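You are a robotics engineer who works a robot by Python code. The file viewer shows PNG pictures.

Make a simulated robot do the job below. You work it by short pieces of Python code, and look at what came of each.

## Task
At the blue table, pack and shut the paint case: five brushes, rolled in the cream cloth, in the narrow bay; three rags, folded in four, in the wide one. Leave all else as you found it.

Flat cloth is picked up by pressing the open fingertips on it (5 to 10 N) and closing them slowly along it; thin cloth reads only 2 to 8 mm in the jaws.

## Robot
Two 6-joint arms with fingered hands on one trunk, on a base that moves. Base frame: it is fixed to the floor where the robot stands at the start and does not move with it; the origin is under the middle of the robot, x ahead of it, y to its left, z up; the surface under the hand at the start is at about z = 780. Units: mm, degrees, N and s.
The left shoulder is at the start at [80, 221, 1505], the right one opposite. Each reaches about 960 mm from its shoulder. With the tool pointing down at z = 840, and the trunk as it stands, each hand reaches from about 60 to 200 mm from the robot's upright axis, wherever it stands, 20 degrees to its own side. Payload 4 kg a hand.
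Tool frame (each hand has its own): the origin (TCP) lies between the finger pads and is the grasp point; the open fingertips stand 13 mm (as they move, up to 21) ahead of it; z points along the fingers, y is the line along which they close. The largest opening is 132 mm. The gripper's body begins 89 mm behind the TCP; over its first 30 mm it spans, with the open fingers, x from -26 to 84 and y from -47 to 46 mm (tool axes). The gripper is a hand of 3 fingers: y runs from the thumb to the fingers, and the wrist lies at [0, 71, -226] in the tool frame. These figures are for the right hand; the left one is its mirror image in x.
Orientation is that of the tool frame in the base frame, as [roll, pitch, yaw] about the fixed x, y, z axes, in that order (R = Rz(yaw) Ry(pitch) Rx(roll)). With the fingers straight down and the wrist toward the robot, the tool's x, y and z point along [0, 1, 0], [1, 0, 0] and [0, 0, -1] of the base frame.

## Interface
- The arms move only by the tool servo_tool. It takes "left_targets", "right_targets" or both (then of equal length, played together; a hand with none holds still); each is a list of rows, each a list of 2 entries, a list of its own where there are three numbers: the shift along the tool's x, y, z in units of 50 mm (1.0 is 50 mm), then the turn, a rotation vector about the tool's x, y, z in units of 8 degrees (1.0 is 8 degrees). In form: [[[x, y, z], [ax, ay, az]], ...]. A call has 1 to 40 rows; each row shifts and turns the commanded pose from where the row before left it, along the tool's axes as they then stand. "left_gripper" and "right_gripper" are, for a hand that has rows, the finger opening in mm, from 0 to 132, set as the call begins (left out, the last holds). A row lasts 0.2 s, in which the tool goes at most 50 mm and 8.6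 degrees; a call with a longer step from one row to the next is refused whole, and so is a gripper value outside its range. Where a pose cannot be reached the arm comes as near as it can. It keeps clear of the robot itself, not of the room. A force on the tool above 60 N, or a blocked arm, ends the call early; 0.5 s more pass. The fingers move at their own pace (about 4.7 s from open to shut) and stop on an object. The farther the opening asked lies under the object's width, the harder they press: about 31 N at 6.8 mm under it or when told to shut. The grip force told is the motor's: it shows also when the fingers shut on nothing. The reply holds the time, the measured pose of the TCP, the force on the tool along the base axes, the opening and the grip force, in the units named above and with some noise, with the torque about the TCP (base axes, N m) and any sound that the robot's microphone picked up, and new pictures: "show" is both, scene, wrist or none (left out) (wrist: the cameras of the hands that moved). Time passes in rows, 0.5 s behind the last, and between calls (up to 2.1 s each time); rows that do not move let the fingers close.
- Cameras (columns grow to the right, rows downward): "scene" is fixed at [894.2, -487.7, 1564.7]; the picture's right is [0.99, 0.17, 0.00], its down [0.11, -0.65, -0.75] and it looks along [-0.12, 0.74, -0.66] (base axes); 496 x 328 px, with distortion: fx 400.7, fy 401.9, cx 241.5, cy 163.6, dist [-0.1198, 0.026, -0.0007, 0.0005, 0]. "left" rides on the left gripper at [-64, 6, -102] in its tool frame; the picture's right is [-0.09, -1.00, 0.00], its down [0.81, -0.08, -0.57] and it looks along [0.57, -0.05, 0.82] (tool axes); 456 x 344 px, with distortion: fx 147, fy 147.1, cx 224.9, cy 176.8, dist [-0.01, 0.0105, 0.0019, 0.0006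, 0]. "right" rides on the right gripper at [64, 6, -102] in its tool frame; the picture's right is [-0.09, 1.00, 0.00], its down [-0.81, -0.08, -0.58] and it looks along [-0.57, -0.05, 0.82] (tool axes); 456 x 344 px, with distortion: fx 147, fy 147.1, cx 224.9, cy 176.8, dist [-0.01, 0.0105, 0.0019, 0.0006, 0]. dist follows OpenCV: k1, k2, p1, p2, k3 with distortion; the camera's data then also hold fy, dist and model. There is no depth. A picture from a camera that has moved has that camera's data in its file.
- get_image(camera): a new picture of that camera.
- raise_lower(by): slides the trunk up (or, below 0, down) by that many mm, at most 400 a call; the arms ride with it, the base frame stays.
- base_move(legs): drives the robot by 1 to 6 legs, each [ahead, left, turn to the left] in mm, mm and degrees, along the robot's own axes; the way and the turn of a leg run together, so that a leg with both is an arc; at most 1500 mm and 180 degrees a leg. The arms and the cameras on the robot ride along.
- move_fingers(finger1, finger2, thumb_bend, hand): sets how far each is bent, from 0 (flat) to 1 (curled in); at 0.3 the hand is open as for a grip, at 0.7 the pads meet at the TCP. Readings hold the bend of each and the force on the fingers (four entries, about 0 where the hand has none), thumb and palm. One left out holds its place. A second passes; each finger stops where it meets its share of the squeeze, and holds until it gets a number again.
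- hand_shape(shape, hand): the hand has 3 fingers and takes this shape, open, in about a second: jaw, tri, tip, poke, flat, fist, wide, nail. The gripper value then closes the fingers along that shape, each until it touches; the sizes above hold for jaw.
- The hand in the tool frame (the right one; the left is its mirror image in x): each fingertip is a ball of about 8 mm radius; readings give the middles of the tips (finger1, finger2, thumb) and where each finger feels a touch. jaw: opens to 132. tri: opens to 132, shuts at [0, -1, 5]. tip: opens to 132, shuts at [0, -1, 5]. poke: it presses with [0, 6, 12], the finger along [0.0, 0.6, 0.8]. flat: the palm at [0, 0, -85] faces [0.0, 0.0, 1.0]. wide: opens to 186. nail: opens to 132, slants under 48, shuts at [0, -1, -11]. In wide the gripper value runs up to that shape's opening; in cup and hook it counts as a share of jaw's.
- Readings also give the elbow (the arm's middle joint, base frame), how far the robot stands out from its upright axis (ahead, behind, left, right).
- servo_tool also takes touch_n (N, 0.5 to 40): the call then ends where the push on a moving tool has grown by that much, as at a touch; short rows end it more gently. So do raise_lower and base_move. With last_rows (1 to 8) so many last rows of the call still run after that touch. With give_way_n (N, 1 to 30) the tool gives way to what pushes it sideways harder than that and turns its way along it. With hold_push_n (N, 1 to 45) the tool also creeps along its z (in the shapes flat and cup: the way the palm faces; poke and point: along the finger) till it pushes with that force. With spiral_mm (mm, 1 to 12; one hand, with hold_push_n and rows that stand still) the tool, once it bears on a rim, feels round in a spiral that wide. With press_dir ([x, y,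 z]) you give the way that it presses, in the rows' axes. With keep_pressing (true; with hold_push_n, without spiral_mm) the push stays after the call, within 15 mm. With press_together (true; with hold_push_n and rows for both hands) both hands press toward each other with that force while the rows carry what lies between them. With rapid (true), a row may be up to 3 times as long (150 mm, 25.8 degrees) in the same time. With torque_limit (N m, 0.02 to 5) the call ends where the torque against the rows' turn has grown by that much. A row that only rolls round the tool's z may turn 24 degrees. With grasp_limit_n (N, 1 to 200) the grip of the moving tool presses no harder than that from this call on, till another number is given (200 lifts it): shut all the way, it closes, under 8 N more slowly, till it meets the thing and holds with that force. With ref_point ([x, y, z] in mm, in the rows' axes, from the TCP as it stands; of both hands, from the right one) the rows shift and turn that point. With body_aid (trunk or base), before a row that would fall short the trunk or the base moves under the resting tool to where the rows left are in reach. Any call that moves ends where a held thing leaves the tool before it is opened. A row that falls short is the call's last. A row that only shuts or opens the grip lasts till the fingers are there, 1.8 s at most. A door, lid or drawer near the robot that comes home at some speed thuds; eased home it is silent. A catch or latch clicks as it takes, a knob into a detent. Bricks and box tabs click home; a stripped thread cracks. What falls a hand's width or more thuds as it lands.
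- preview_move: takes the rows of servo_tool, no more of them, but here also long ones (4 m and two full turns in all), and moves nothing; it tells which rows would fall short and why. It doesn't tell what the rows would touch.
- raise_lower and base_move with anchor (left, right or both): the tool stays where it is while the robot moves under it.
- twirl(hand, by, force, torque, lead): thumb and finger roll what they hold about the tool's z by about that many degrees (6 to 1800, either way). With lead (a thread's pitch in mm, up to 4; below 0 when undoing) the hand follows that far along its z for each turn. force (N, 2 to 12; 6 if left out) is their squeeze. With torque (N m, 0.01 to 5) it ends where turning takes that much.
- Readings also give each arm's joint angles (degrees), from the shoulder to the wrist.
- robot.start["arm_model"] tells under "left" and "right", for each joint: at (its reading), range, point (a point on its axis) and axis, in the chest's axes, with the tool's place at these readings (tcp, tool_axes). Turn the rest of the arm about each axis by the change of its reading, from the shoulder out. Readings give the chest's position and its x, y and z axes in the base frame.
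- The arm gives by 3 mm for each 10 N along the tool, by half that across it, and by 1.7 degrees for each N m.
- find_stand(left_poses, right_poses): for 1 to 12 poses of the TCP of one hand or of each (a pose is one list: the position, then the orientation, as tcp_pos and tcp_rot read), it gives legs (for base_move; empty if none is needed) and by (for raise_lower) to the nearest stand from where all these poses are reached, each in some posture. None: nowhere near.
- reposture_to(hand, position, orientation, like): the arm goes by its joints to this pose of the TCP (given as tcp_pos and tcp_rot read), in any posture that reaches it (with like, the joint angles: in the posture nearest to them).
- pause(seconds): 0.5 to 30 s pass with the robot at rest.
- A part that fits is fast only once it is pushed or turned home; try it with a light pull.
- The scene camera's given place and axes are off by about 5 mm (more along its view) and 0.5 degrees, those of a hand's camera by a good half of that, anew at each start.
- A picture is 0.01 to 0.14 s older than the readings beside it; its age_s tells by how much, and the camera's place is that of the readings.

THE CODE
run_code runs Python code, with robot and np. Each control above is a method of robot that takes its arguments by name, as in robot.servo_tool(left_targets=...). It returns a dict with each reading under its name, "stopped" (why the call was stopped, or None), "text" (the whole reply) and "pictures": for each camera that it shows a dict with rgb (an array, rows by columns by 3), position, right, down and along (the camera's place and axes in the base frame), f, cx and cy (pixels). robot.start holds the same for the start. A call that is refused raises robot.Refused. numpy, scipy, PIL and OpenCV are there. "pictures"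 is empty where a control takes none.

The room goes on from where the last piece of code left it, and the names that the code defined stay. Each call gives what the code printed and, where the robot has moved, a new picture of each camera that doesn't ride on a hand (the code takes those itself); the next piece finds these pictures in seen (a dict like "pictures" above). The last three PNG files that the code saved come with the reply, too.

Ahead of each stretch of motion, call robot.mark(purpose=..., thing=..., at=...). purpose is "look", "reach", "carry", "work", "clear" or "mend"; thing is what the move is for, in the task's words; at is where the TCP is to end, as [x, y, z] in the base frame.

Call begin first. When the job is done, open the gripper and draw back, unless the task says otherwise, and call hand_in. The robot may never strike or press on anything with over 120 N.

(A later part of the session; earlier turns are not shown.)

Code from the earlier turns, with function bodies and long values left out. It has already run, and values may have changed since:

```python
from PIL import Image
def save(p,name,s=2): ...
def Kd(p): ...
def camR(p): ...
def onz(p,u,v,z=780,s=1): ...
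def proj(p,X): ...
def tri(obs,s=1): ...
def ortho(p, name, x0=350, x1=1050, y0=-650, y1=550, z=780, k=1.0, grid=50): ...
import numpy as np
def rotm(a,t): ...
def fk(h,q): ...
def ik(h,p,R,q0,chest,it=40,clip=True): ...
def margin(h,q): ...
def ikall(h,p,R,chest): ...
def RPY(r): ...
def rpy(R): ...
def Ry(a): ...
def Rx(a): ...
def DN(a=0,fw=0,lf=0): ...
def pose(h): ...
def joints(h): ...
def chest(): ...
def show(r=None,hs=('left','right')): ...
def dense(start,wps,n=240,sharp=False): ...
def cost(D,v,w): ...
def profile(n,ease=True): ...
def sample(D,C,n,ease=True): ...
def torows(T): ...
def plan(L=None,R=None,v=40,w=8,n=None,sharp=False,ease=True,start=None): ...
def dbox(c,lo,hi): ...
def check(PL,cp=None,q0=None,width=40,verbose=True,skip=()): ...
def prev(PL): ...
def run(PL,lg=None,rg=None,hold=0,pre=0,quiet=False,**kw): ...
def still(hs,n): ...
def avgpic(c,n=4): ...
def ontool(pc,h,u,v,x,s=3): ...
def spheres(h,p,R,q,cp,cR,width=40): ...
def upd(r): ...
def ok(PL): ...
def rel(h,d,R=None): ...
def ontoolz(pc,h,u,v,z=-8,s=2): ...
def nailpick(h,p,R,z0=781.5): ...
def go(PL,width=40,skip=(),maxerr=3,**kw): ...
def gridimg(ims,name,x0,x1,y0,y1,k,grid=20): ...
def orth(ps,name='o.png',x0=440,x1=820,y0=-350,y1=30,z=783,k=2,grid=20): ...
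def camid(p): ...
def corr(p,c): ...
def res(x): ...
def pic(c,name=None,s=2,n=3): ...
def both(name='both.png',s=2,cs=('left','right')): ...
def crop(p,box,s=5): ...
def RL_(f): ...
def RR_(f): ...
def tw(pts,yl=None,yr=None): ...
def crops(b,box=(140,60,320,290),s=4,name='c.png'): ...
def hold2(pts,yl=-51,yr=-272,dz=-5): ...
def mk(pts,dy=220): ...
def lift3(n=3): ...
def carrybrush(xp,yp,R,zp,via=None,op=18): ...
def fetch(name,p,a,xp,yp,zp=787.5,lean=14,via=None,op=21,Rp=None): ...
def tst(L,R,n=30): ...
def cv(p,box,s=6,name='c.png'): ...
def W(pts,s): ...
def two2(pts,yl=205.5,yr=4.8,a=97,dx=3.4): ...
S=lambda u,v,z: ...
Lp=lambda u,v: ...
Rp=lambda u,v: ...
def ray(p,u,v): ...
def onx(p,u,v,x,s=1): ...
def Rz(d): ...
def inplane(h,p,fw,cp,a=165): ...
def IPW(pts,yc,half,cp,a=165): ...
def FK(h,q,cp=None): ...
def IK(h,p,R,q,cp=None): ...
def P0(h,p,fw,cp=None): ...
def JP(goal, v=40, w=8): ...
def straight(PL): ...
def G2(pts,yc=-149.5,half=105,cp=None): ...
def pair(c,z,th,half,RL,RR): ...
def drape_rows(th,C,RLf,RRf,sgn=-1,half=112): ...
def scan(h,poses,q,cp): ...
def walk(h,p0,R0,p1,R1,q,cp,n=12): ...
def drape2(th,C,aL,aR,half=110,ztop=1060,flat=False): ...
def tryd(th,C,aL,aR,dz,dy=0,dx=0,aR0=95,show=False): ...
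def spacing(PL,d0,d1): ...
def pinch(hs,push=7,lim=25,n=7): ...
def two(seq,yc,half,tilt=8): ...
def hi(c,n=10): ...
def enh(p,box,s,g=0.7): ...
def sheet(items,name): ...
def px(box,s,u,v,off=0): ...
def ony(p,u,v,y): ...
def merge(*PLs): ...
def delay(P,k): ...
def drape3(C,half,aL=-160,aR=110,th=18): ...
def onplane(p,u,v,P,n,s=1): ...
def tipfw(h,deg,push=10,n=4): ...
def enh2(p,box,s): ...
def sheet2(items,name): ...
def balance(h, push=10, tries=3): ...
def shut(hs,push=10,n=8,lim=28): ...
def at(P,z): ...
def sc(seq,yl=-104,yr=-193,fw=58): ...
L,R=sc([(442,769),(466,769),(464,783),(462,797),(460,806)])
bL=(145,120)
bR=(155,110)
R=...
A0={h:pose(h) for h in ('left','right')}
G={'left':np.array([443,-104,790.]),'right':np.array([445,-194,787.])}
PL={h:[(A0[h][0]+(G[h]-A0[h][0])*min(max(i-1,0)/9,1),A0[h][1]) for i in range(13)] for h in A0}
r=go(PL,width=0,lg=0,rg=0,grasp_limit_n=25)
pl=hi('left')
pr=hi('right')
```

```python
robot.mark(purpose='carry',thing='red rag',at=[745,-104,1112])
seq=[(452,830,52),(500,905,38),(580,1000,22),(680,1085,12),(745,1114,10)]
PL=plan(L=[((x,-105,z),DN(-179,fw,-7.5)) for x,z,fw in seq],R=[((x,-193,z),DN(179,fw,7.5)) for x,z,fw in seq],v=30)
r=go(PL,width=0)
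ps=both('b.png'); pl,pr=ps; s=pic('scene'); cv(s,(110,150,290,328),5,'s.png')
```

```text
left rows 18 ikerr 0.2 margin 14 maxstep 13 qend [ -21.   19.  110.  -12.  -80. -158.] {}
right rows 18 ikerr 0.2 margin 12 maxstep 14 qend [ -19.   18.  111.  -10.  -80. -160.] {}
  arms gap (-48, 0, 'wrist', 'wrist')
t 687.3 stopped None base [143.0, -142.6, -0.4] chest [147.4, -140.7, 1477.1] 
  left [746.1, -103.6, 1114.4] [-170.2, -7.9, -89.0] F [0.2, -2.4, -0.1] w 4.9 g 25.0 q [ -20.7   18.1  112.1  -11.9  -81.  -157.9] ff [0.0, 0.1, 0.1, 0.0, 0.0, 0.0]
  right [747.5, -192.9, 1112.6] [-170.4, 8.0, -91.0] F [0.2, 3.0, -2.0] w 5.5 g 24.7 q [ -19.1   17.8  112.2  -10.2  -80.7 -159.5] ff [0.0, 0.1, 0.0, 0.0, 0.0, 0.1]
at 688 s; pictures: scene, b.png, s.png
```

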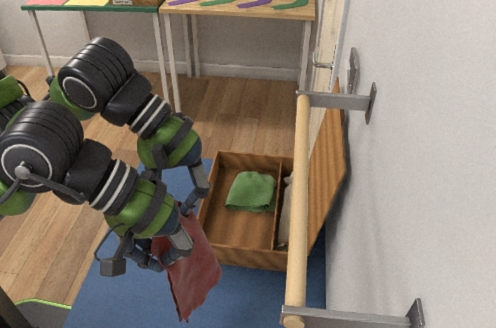

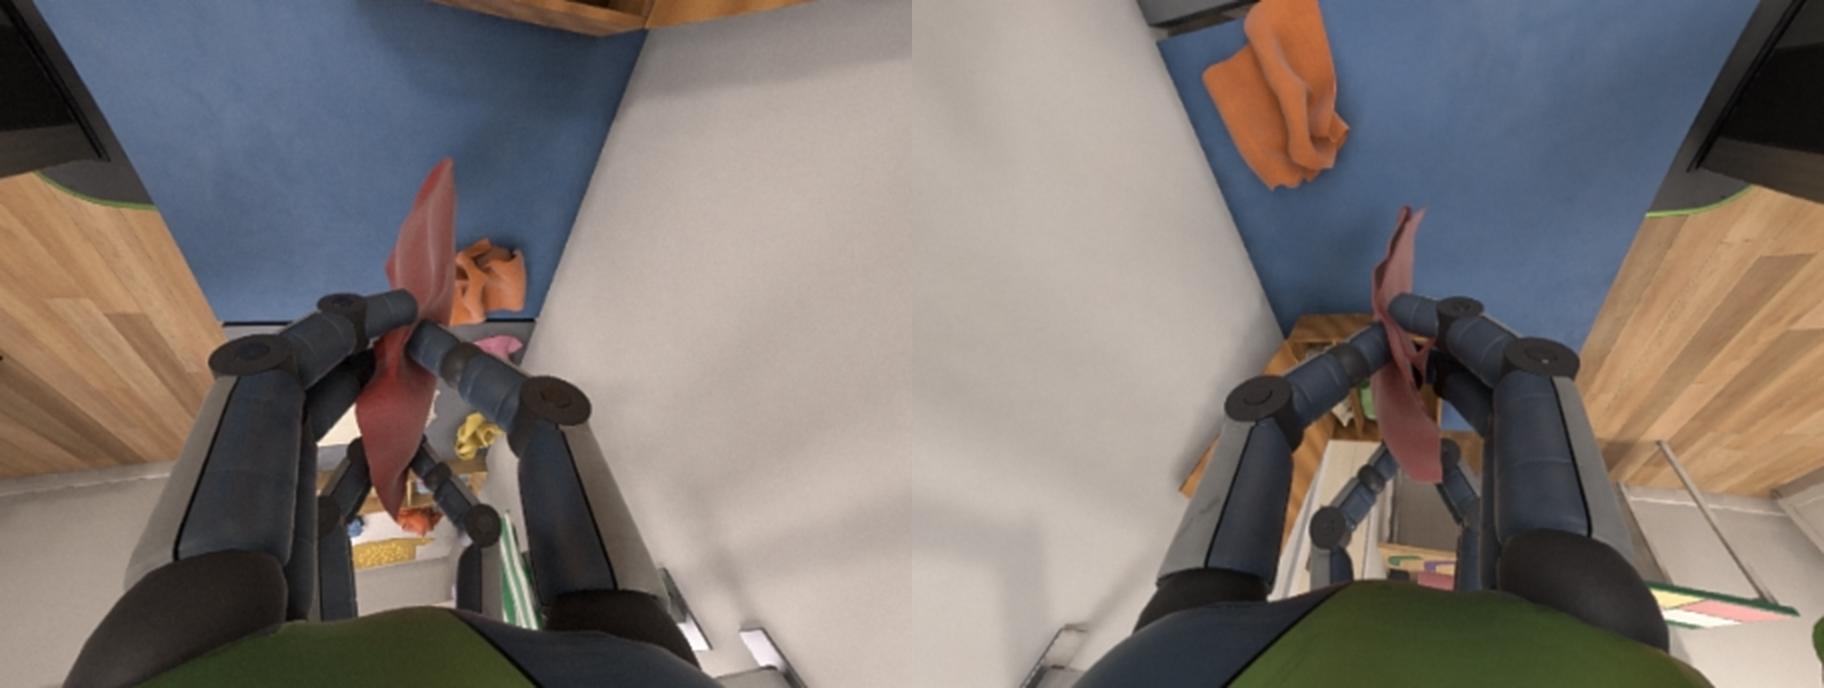

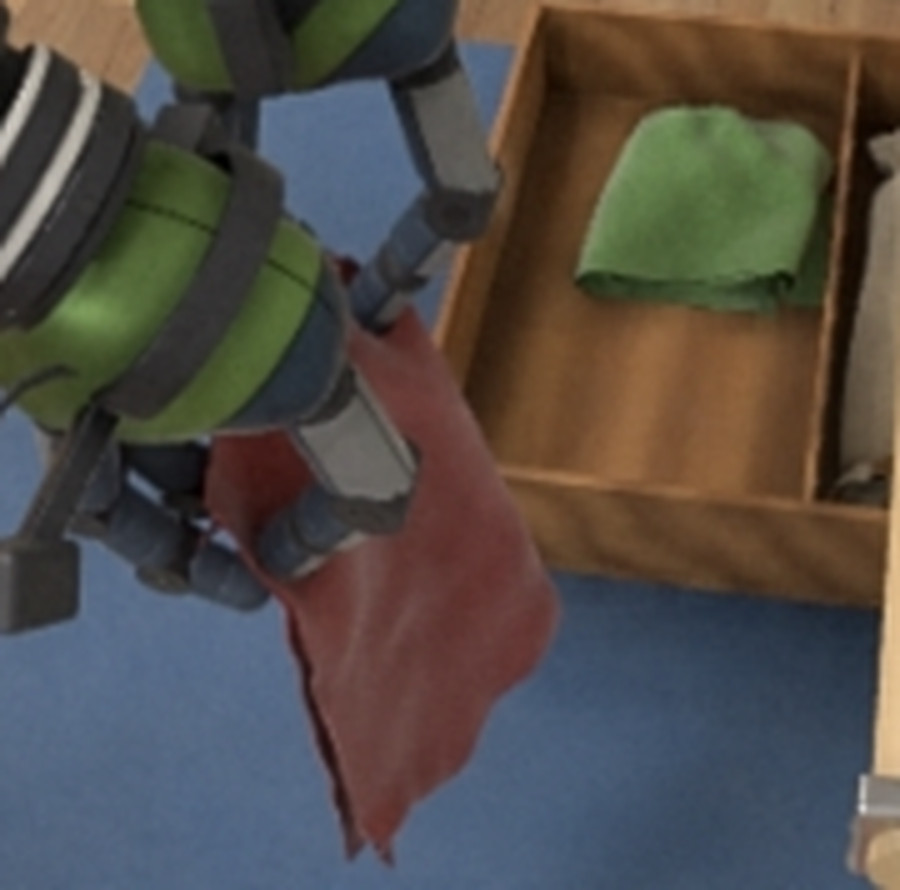

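```python
bS=(110,150)
print(tri([(s,*px(bS,5,388,866)),(pr,(1408-912)/2,207/2)]),tri([(s,*px(bS,5,352,860)),(pr,(1428-912)/2,208/2)]),tri([(s,*px(bS,5,558,610)),(pl,449/2,158/2)]))
```

```text
(array([ 739. , -169.4,  872.3]), [0.0, 0.0]) (array([ 718.5, -157.7,  845.5]), [0.8, 0.8]) (array([782.7, -72.1, 904.4]), [1.5, 1.5])
at 688 s; pictures: none, as the robot has not moved
```

```python
robot.mark(purpose='carry',thing='red rag',at=[746,160,1114])
r=robot.base_move(legs=[[-1.5,262,0]]); upd(r); print(r['stopped'],r['robot x, y, heading'])
print(pose('left')[0].round(1),pose('right')[0].round(1),chest()[0])
pl=hi('left'); pr=hi('right'); s=hi('scene')
sheet([(pl,(150,60,280,260),4,0.7),(pr,(180,60,310,260),4,0.7),(s,(170,90,320,275),4,0.7)],'c.png')
```

```text
None [140.7, 112.1, -0.4]
[ 745.1  153.2 1113.9] [ 747.1   64.3 1111.9] [ 146.8  114.  1477.1]
at 691 s; pictures: scene, c.png
```

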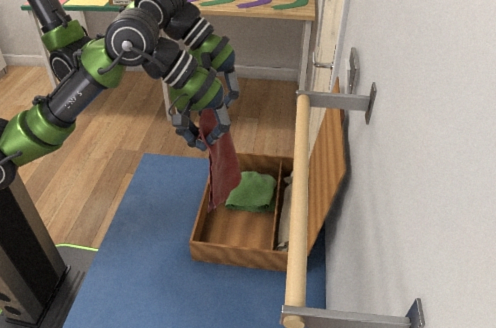

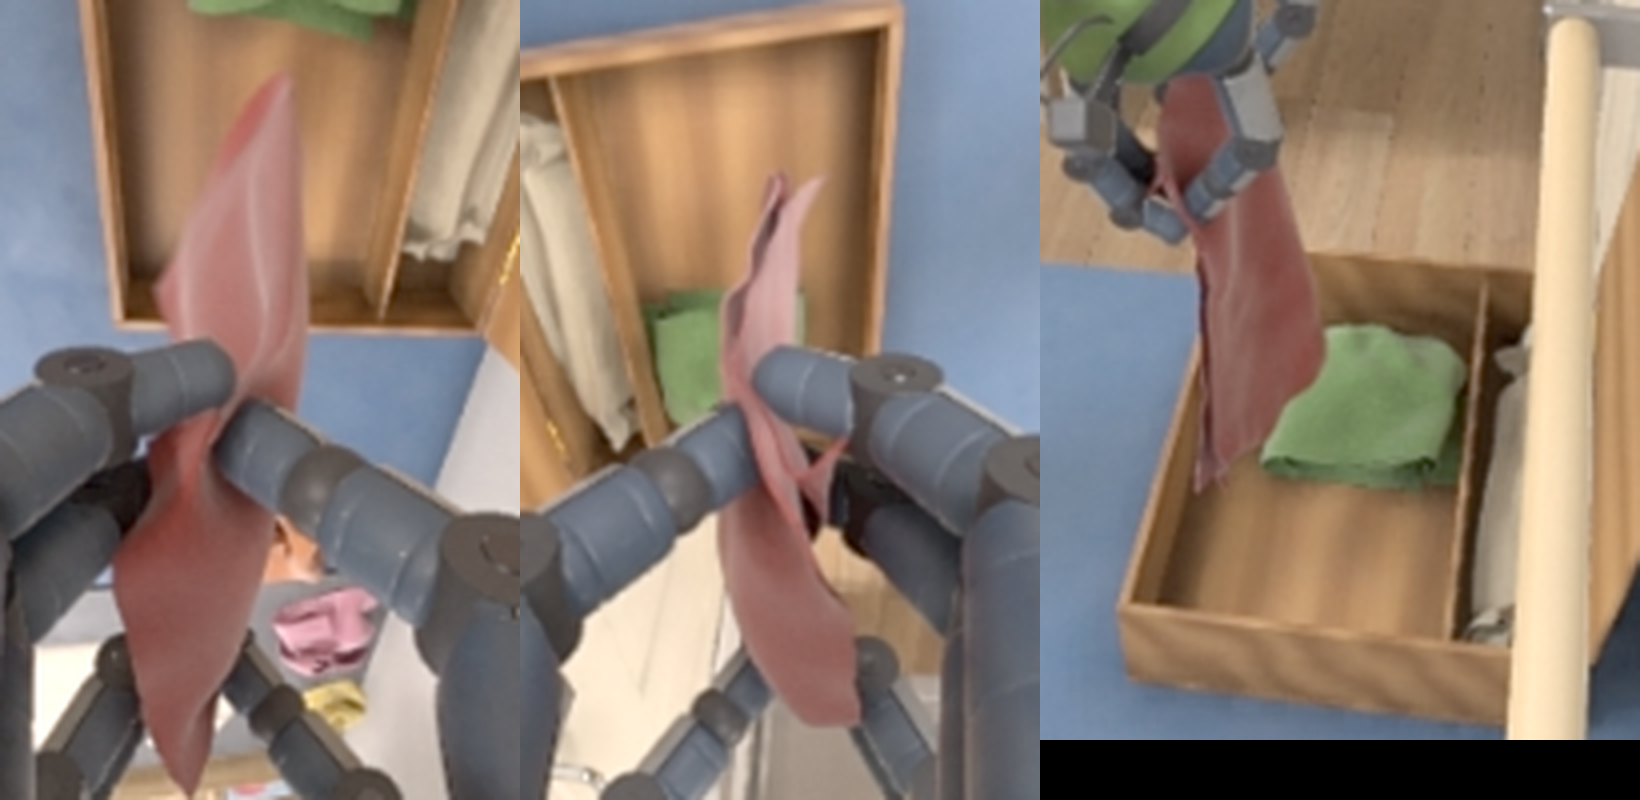

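```python
def two2(seq,half=43.5,tilt=8):
    L=[];R=[]
    for x,y,z,dx,dz,fw in seq:
        hy=np.sqrt((2*half)**2-dx*dx-dz*dz)/2; a=np.degrees(np.arctan2(-dx,2*hy))*0.5
        L.append(((x+dx/2,y+hy,z+dz/2),DN(-179+a,fw,-tilt))); R.append(((x-dx/2,y-hy,z-dz/2),DN(179+a,fw,tilt)))
    return L,R
robot.mark(purpose='work',thing='red rag (second fold, in the wide bay)',at=[712,163,1040])
L,R=two2([(738,116,1080,-20,-9,10),(716,121,1050,-32,-13,10)],tilt=9)
r=go(plan(L=L,R=R,v=20),width=0)
pl=hi('left'); pr=hi('right'); s=hi('scene')
sheet([(pl,(150,60,280,260),4,0.7),(pr,(180,60,310,260),4,0.7),(s,(170,110,320,275),4,0.7)],'c.png')
```

```text
left rows 6 ikerr 0.1 margin 16 maxstep 3 qend [ -23.    8.  113.  -19.  -75. -143.] {}
right rows 6 ikerr 0.2 margin 5 maxstep 3 qend [ -20.   12.  109.   -3.  -69. -167.] {}
  arms gap (-21, 0, 'wrist', 'wrist')
t 692.4 stopped None base [140.8, 117.9, 0.1] chest [146.1, 118.6, 1477.1] 
  left [699.9, 163.7, 1043.6] [-172.0, -11.2, -77.9] F [1.4, -2.0, 1.1] w 4.9 g 24.8 q [ -23.1    7.4  113.7  -19.5  -75.8 -142.9] ff [0.0, 0.0, 0.1, 0.0, 0.1, 0.1]
  right [732.3, 84.7, 1056.6] [-168.5, 6.8, -80.2] F [0.1, 1.8, -2.4] w 5.5 g 24.9 q [ -19.9   11.5  109.9   -4.   -69.6 -167.1] ff [0.0, 0.0, 0.1, 0.0, 0.0, 0.0]
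at 693 s; pictures: scene, c.png
```

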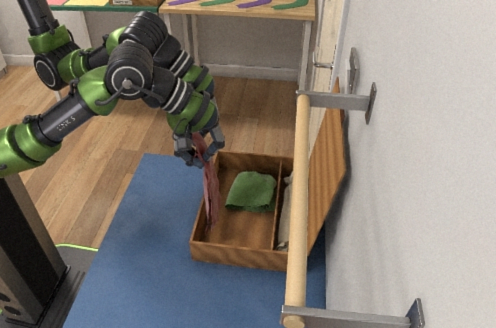

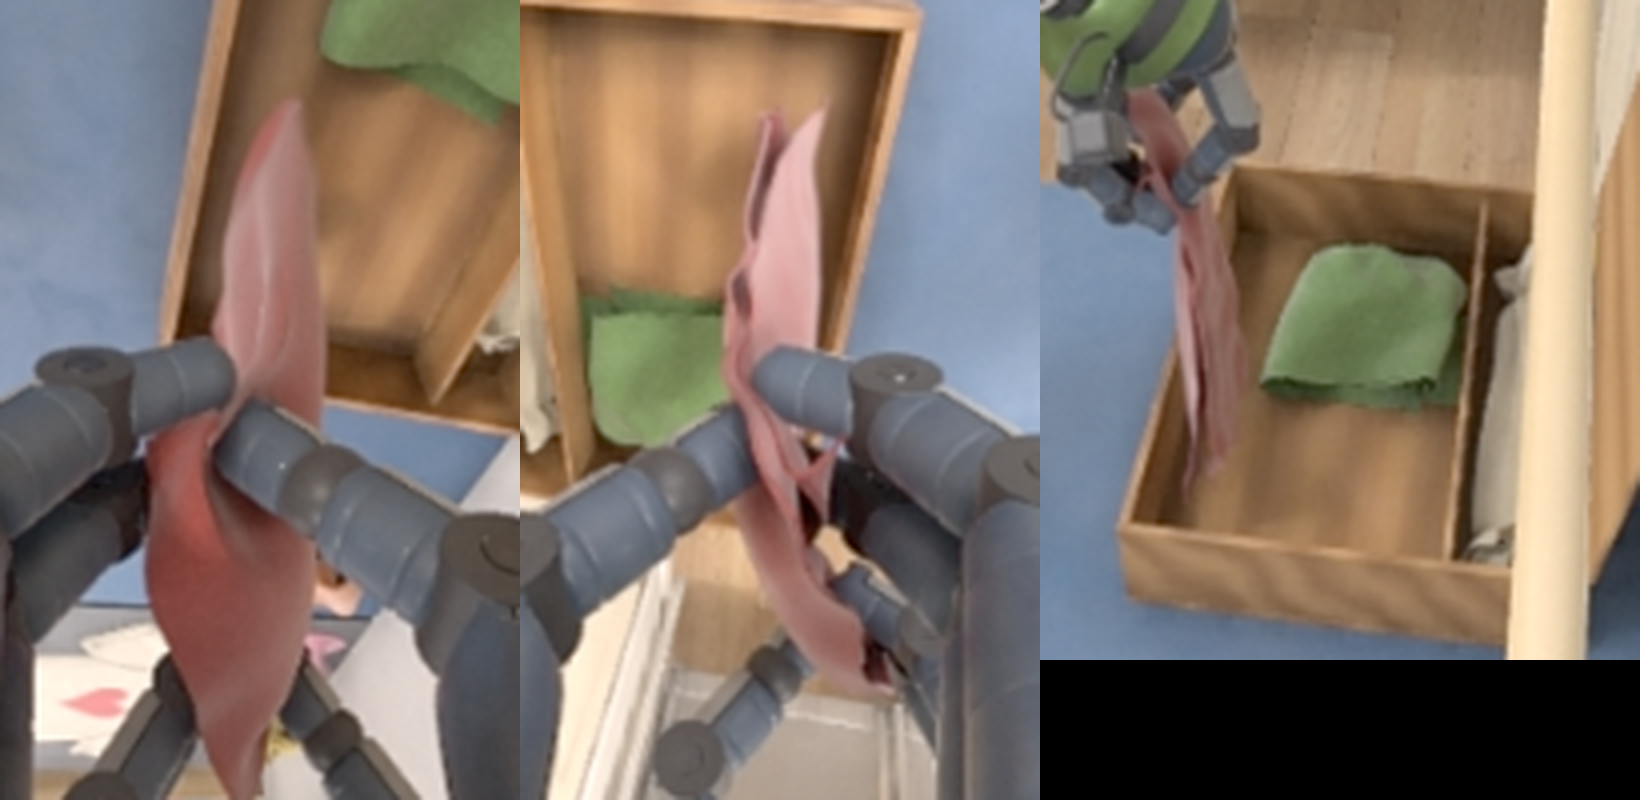

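```python
robot.mark(purpose='work',thing='red rag (second fold, in the wide bay)',at=[795,163,866])
L,R=two2([(708,120,1026,-32,-13,10),(728,119,995,-27,-11,9),(774,118,955,-17,-7,8),(820,118,915,-7,-3,6),(846,118,896,0,0,5),(828,118,888,0,0,5),(795,118,866,0,0,6)],half=43.5,tilt=8.5)
r=go(plan(L=L,R=R,v=20),width=0)
ps=both('b.png'); pl,pr=ps; s=hi('scene')
sheet([(s,(180,130,320,275),6,0.7)],'s.png')
```

```text
left rows 17 ikerr 0.3 margin 16 maxstep 7 qend [ -17.   20.   67.  -11.  -41. -153.] {}
right rows 17 ikerr 0.2 margin 5 maxstep 7 qend [ -17.   20.   67.  -11.  -41. -153.] {('finger', 'cright'): (15, 17)}
  arms gap (-17, 2, 'wrist', 'wrist')
t 697.8 stopped None base [140.8, 117.9, 0.1] chest [146.9, 118.6, 1477.1] 
  left [794.8, 161.6, 865.5] [-174.5, -8.4, -89.1] F [-0.1, -1.8, 0.3] w 4.9 g 25.4 q [ -17.1   19.1   68.4  -10.8  -42.2 -153.4] ff [0.0, 0.1, 0.1, 0.1, 0.0, 0.0]
  right [793.9, 73.8, 867.1] [-174.3, 8.8, -91.1] F [0.3, 2.7, -1.3] w 5.2 g 25.3 q [ -17.    18.7   69.2  -10.3  -42.3 -153.5] ff [0.0, 0.0, 0.1, 0.1, 0.0, 0.0]
at 698 s; pictures: scene, b.png, s.png
```

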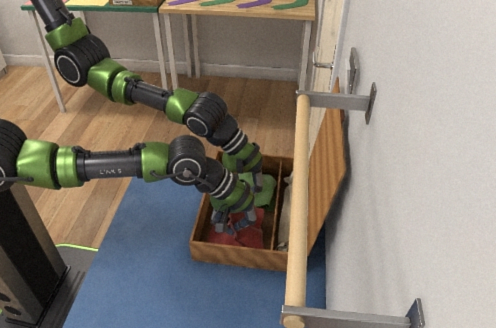

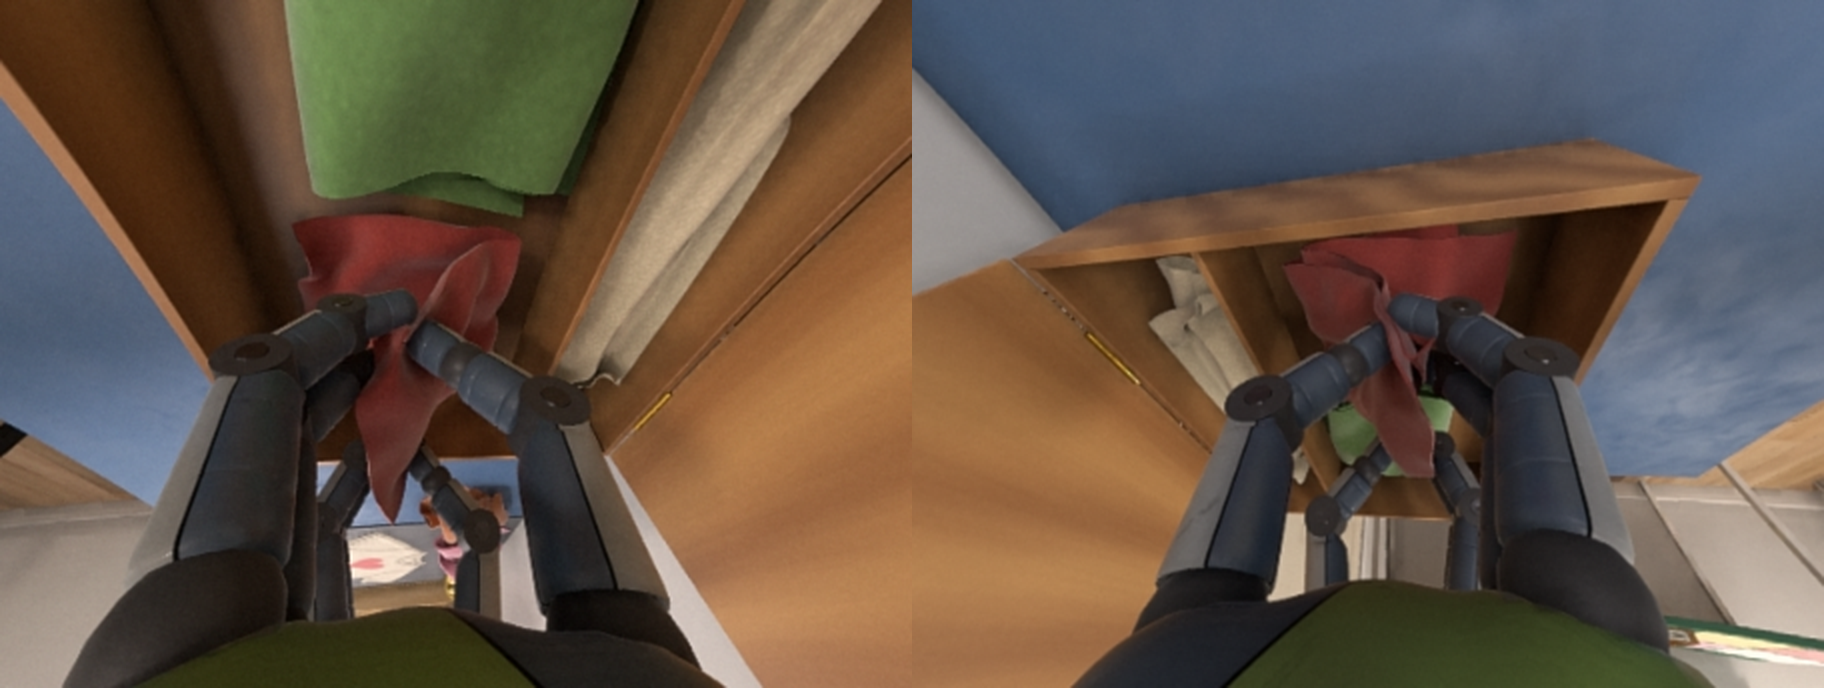

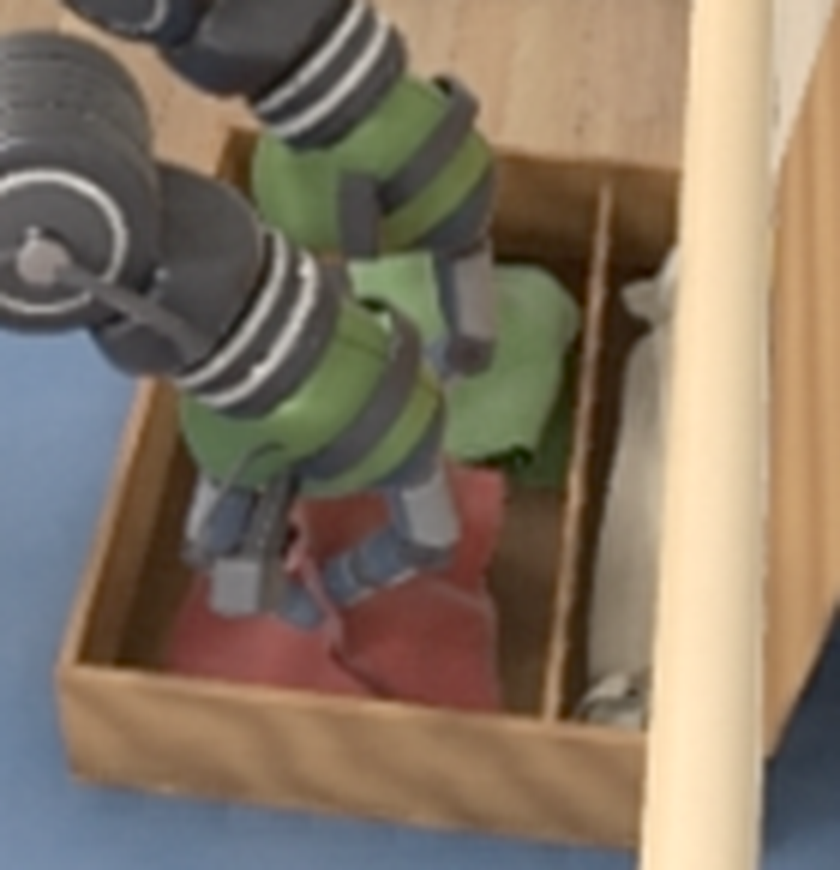

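```python
import inspect
pl,pr=both('b.png')
ps=hi('scene')
Image.fromarray(ps['rgb']).resize((1488,984),Image.LANCZOS).save('s.png')
print(pose('left'),pose('right'))
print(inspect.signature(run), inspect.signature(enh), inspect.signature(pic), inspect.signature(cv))
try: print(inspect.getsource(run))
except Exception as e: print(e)
```

```text
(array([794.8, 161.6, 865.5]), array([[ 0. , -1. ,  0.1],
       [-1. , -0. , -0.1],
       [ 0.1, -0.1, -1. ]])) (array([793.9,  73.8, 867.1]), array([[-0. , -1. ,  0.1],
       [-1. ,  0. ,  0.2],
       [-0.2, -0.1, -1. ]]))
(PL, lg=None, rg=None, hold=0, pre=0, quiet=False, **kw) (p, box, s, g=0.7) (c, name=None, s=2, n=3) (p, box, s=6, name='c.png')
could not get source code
at 698 s; pictures: b.png, s.png
```

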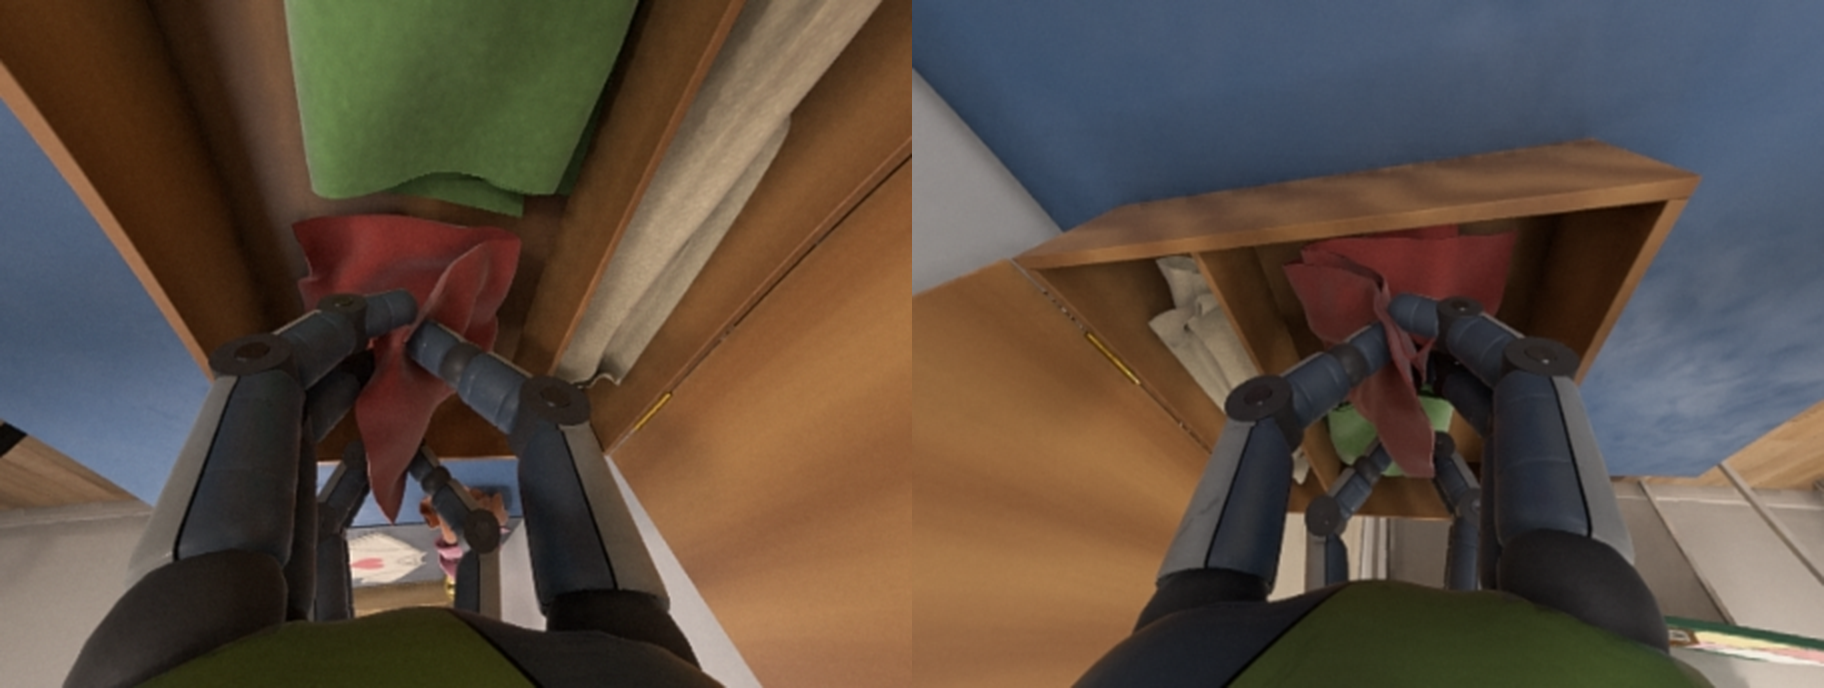

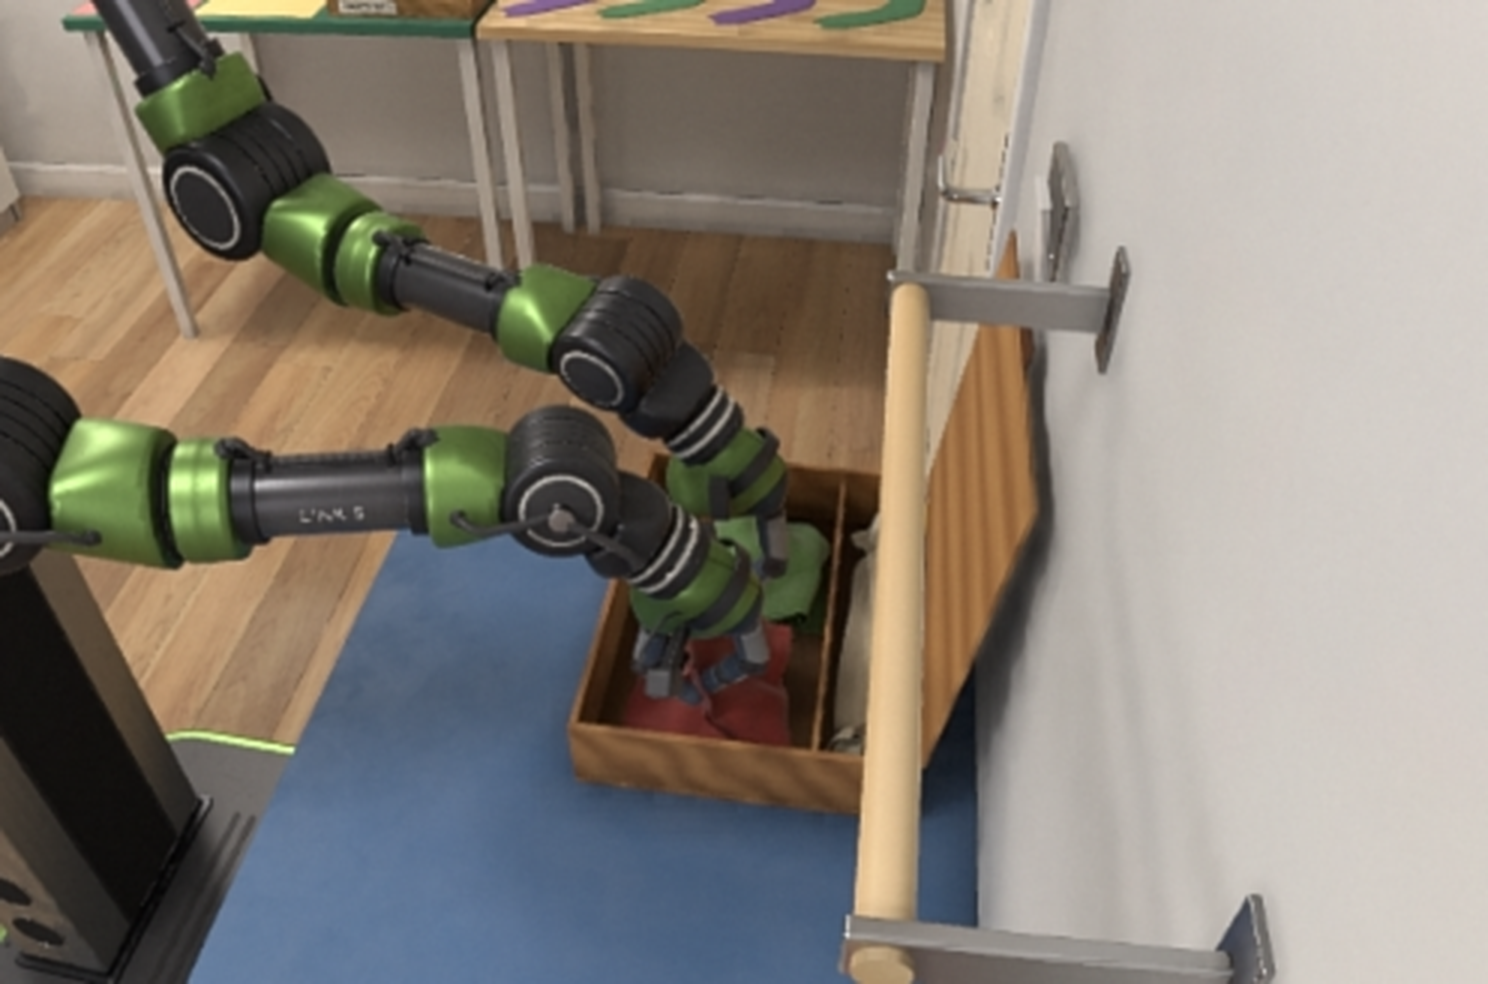

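```python
print('L lower fold corner',onz(pl,293,224,792,2), 'L bend',onz(pl,521,240,797,2))
print('R corners',onz(pr,1515-912,233,794,2),onz(pr,1457-912,226,790,2),'R bend',onz(pr,1283-912,265,805,2),onz(pr,1303-912,248,797,2))
print('green',onz(pl,318,194,800,2),onz(pl,522,216,792,2))
print('hem tips', tri([(pl,393,522),(pr,1432-912,476)],2))
sheet([(pl,(120,80,290,270),5,0.7),(pr,(160,90,330,280),5,0.7)],'c.png')
```

```text
L lower fold corner [722.8 176.1 792. ] L bend [843.7 180.2 797. ]
R corners [716.2  65.8 794. ] [746.2  60.9 790. ] R bend [845.3  68.7 805. ] [833.6  63.  797. ]
green [740.  194.2 800. ] [842.4 191.2 792. ]
hem tips (array([773.7,  99.4, 911.8]), [5.5, 5.5])
at 698 s; pictures: c.png
```

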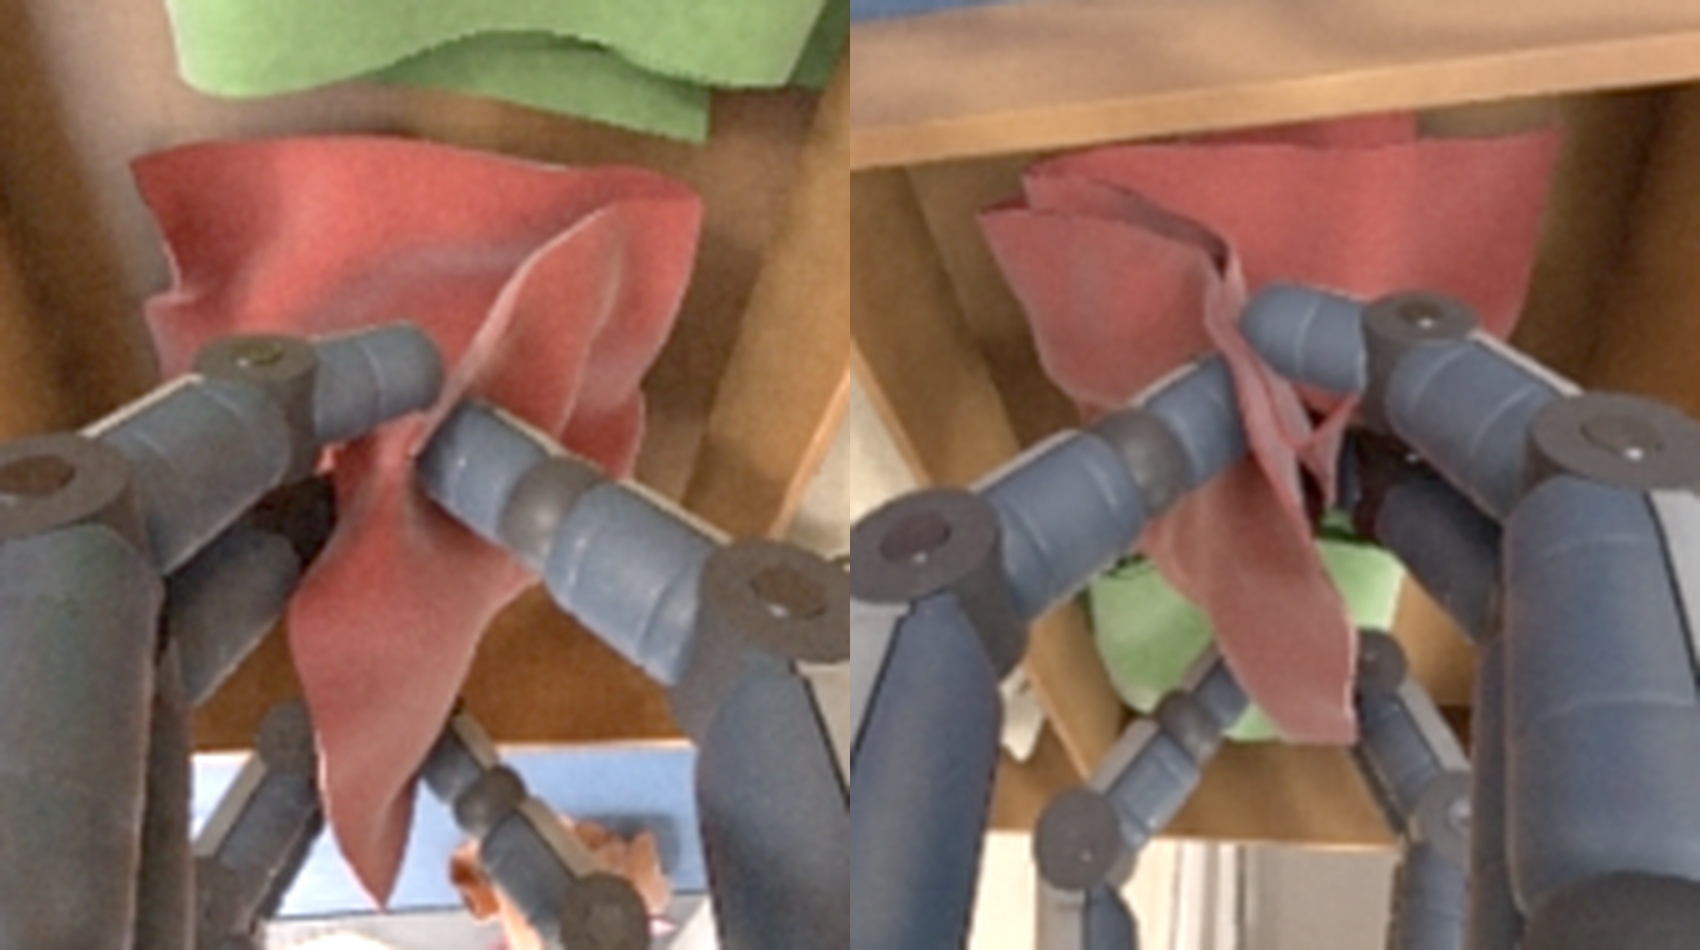

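```python
L,R=two2([(778,119,852,0,0,7),(764,120,841,0,0,8)],half=43.5,tilt=7.5)
PL=plan(L=L,R=R,v=8,w=3)
robot.mark(purpose='work',thing='red rag (second fold)',at=[764,120,841])
r=go(PL,width=6,touch_n=6)
pl,pr=both('b.png')
```

```text
left rows 6 ikerr 0.1 margin 19 maxstep 1 qend [ -19.   14.   70.  -16.  -38. -149.] {}
right rows 6 ikerr 0.1 margin 19 maxstep 1 qend [ -19.   14.   70.  -16.  -38. -148.] {('finger', 'cright'): (12, 5)}
  arms gap (-21, 4, 'wrist', 'wrist')
t 700.0 stopped None base [140.8, 117.9, 0.1] chest [146.3, 118.7, 1477.1] 
  left [763.8, 163.9, 840.9] [-172.0, -7.6, -88.9] F [1.0, -1.4, 0.5] w 4.9 g 25.2 q [ -18.8   13.4   71.7  -16.1  -38.3 -148.3] ff [0.0, 0.0, 0.1, 0.0, 0.0, 0.1]
  right [764.3, 76.6, 840.9] [-172.0, 7.6, -90.9] F [0.5, 1.4, -1.4] w 5.2 g 25.0 q [ -19.2   13.7   71.2  -16.1  -38.2 -148.1] ff [0.1, 0.0, 0.0, 0.0, 0.0, 0.0]
at 700 s; pictures: scene, b.png
```

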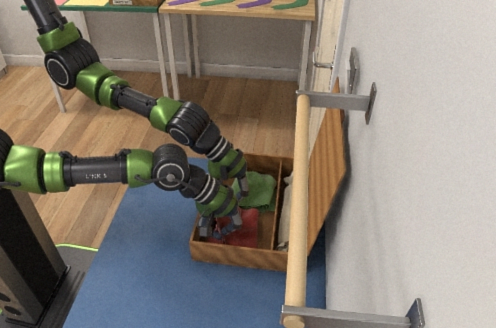

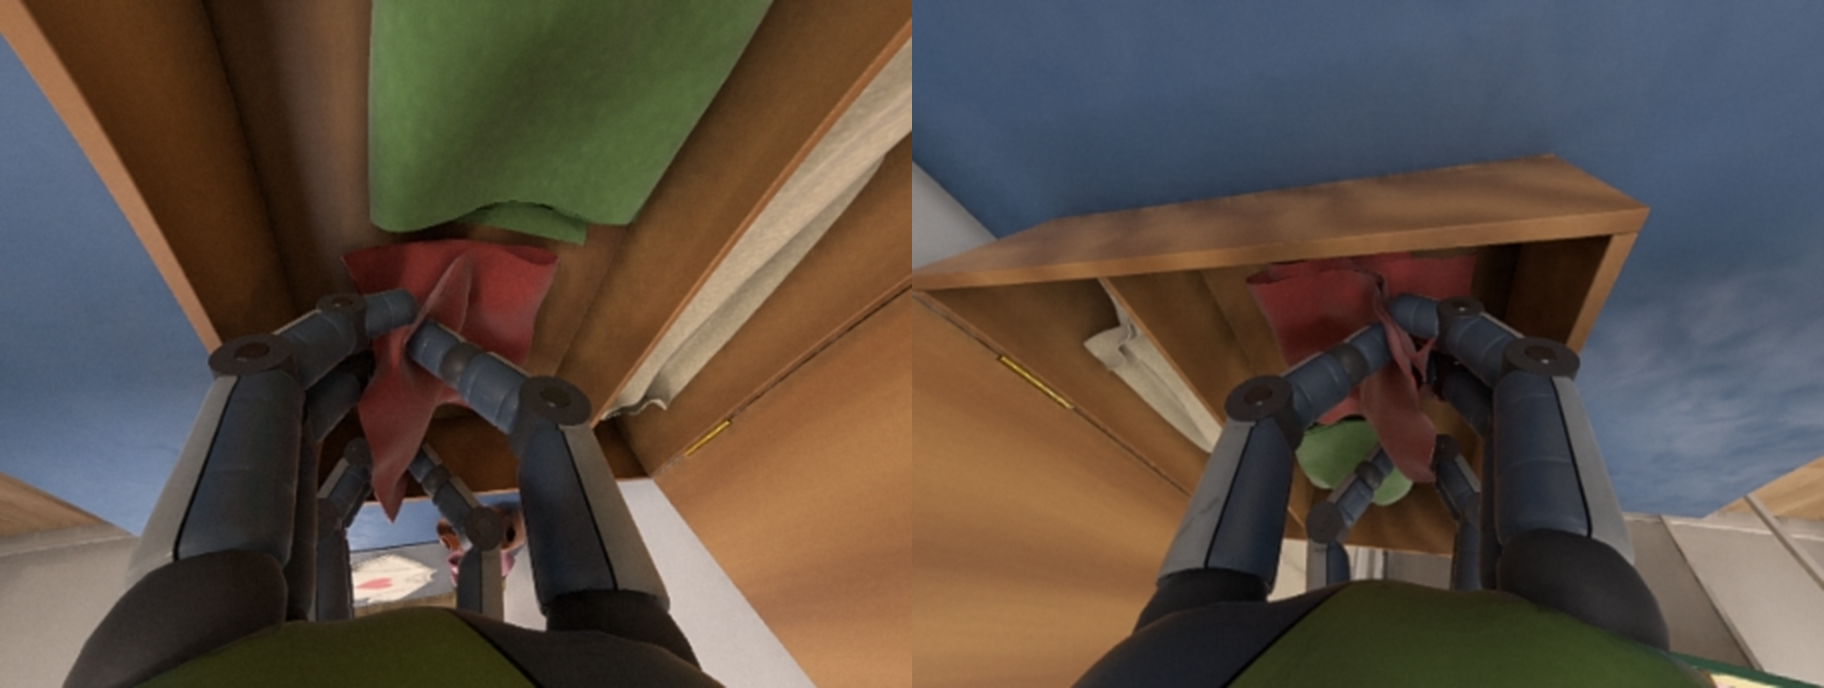

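```python
print('L lower corner',onz(pl,342,257,792,2), 'L bend',onz(pl,558,255,797,2))
print('R corners',onz(pr,1473-912,257,794,2),'R bend',onz(pr,1246-912,281,800,2))
sheet([(pl,(140,90,310,270),5,0.7),(pr,(150,100,320,280),5,0.7)],'c.png')
```

```text
L lower corner [722.2 175.5 792. ] L bend [827.3 186.3 797. ]
R corners [715.3  65.7 794. ] R bend [832.7  69.  800. ]
at 700 s; pictures: c.png
```

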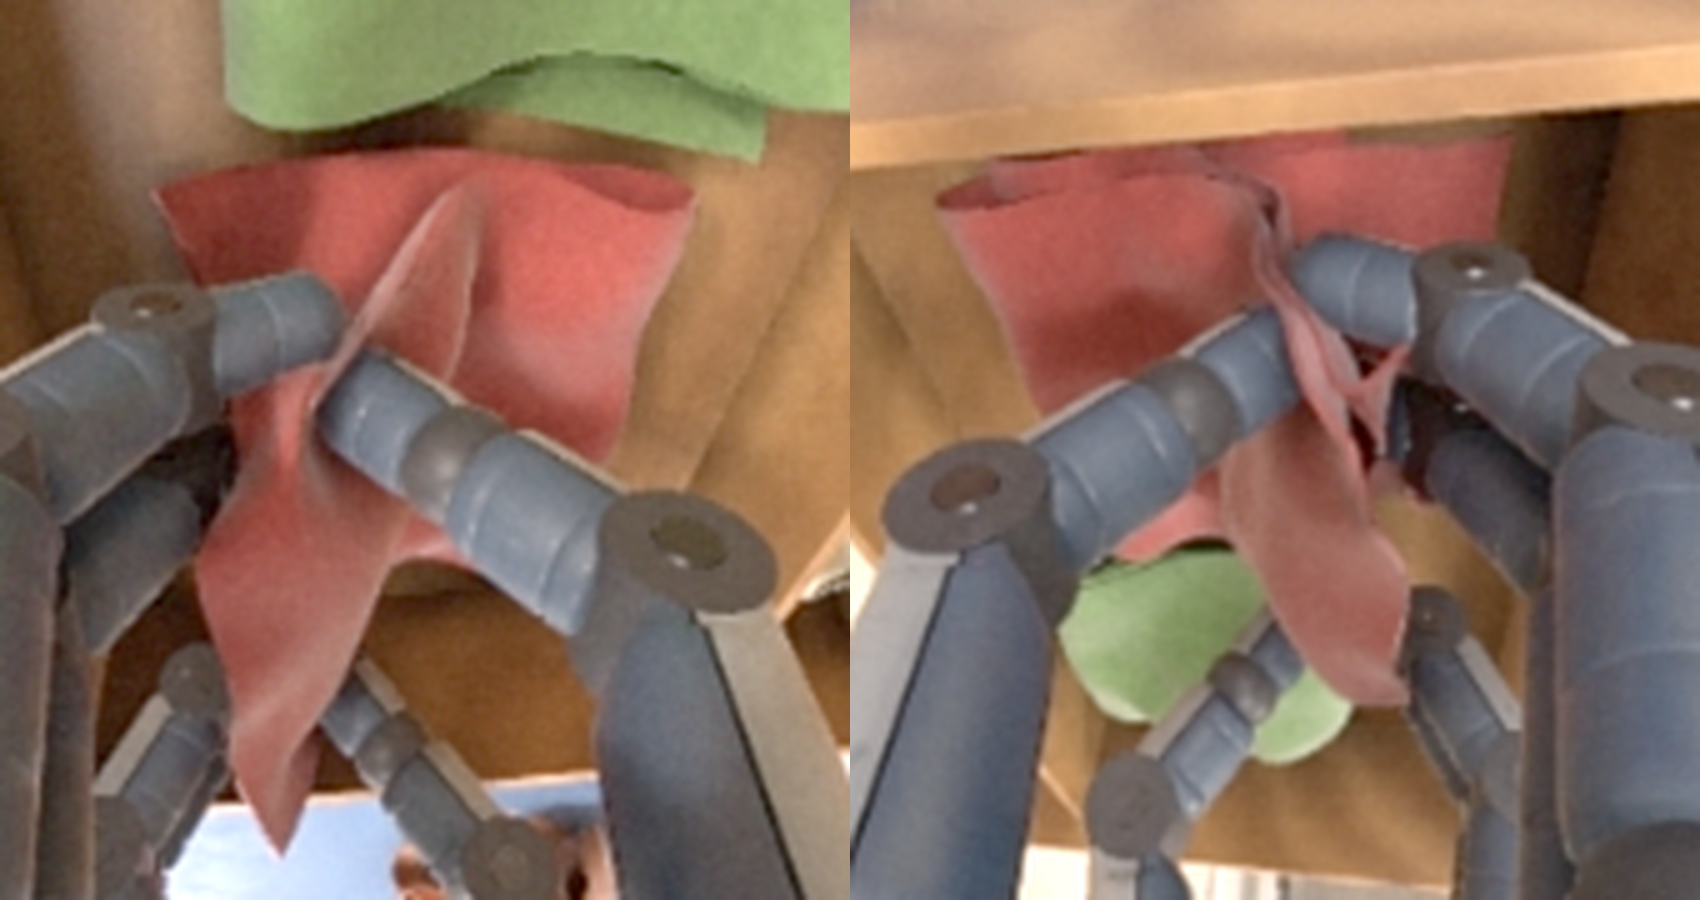

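```python
L,R=two2([(778,120,842,0,0,8)],half=43.5,tilt=7.5)
PL=plan(L=L,R=R,v=6,w=3)
robot.mark(purpose='work',thing='red rag (second fold)',at=[778,120,842])
r=go(PL,width=6,quiet=True)
pl,pr=both('b.png')
sheet([(pl,(140,90,310,270),5,0.7),(pr,(150,100,320,280),5,0.7)],'c.png')
```

```text
left rows 3 ikerr 0.1 margin 23 maxstep 1 qend [ -18.   17.   67.  -15.  -37. -149.] {}
right rows 3 ikerr 0.1 margin 23 maxstep 1 qend [ -19.   17.   67.  -16.  -37. -149.] {('finger', 'cright'): (12, 0)}
  arms gap (-21, 0, 'wrist', 'wrist')
at 701 s; pictures: scene, b.png, c.png
```

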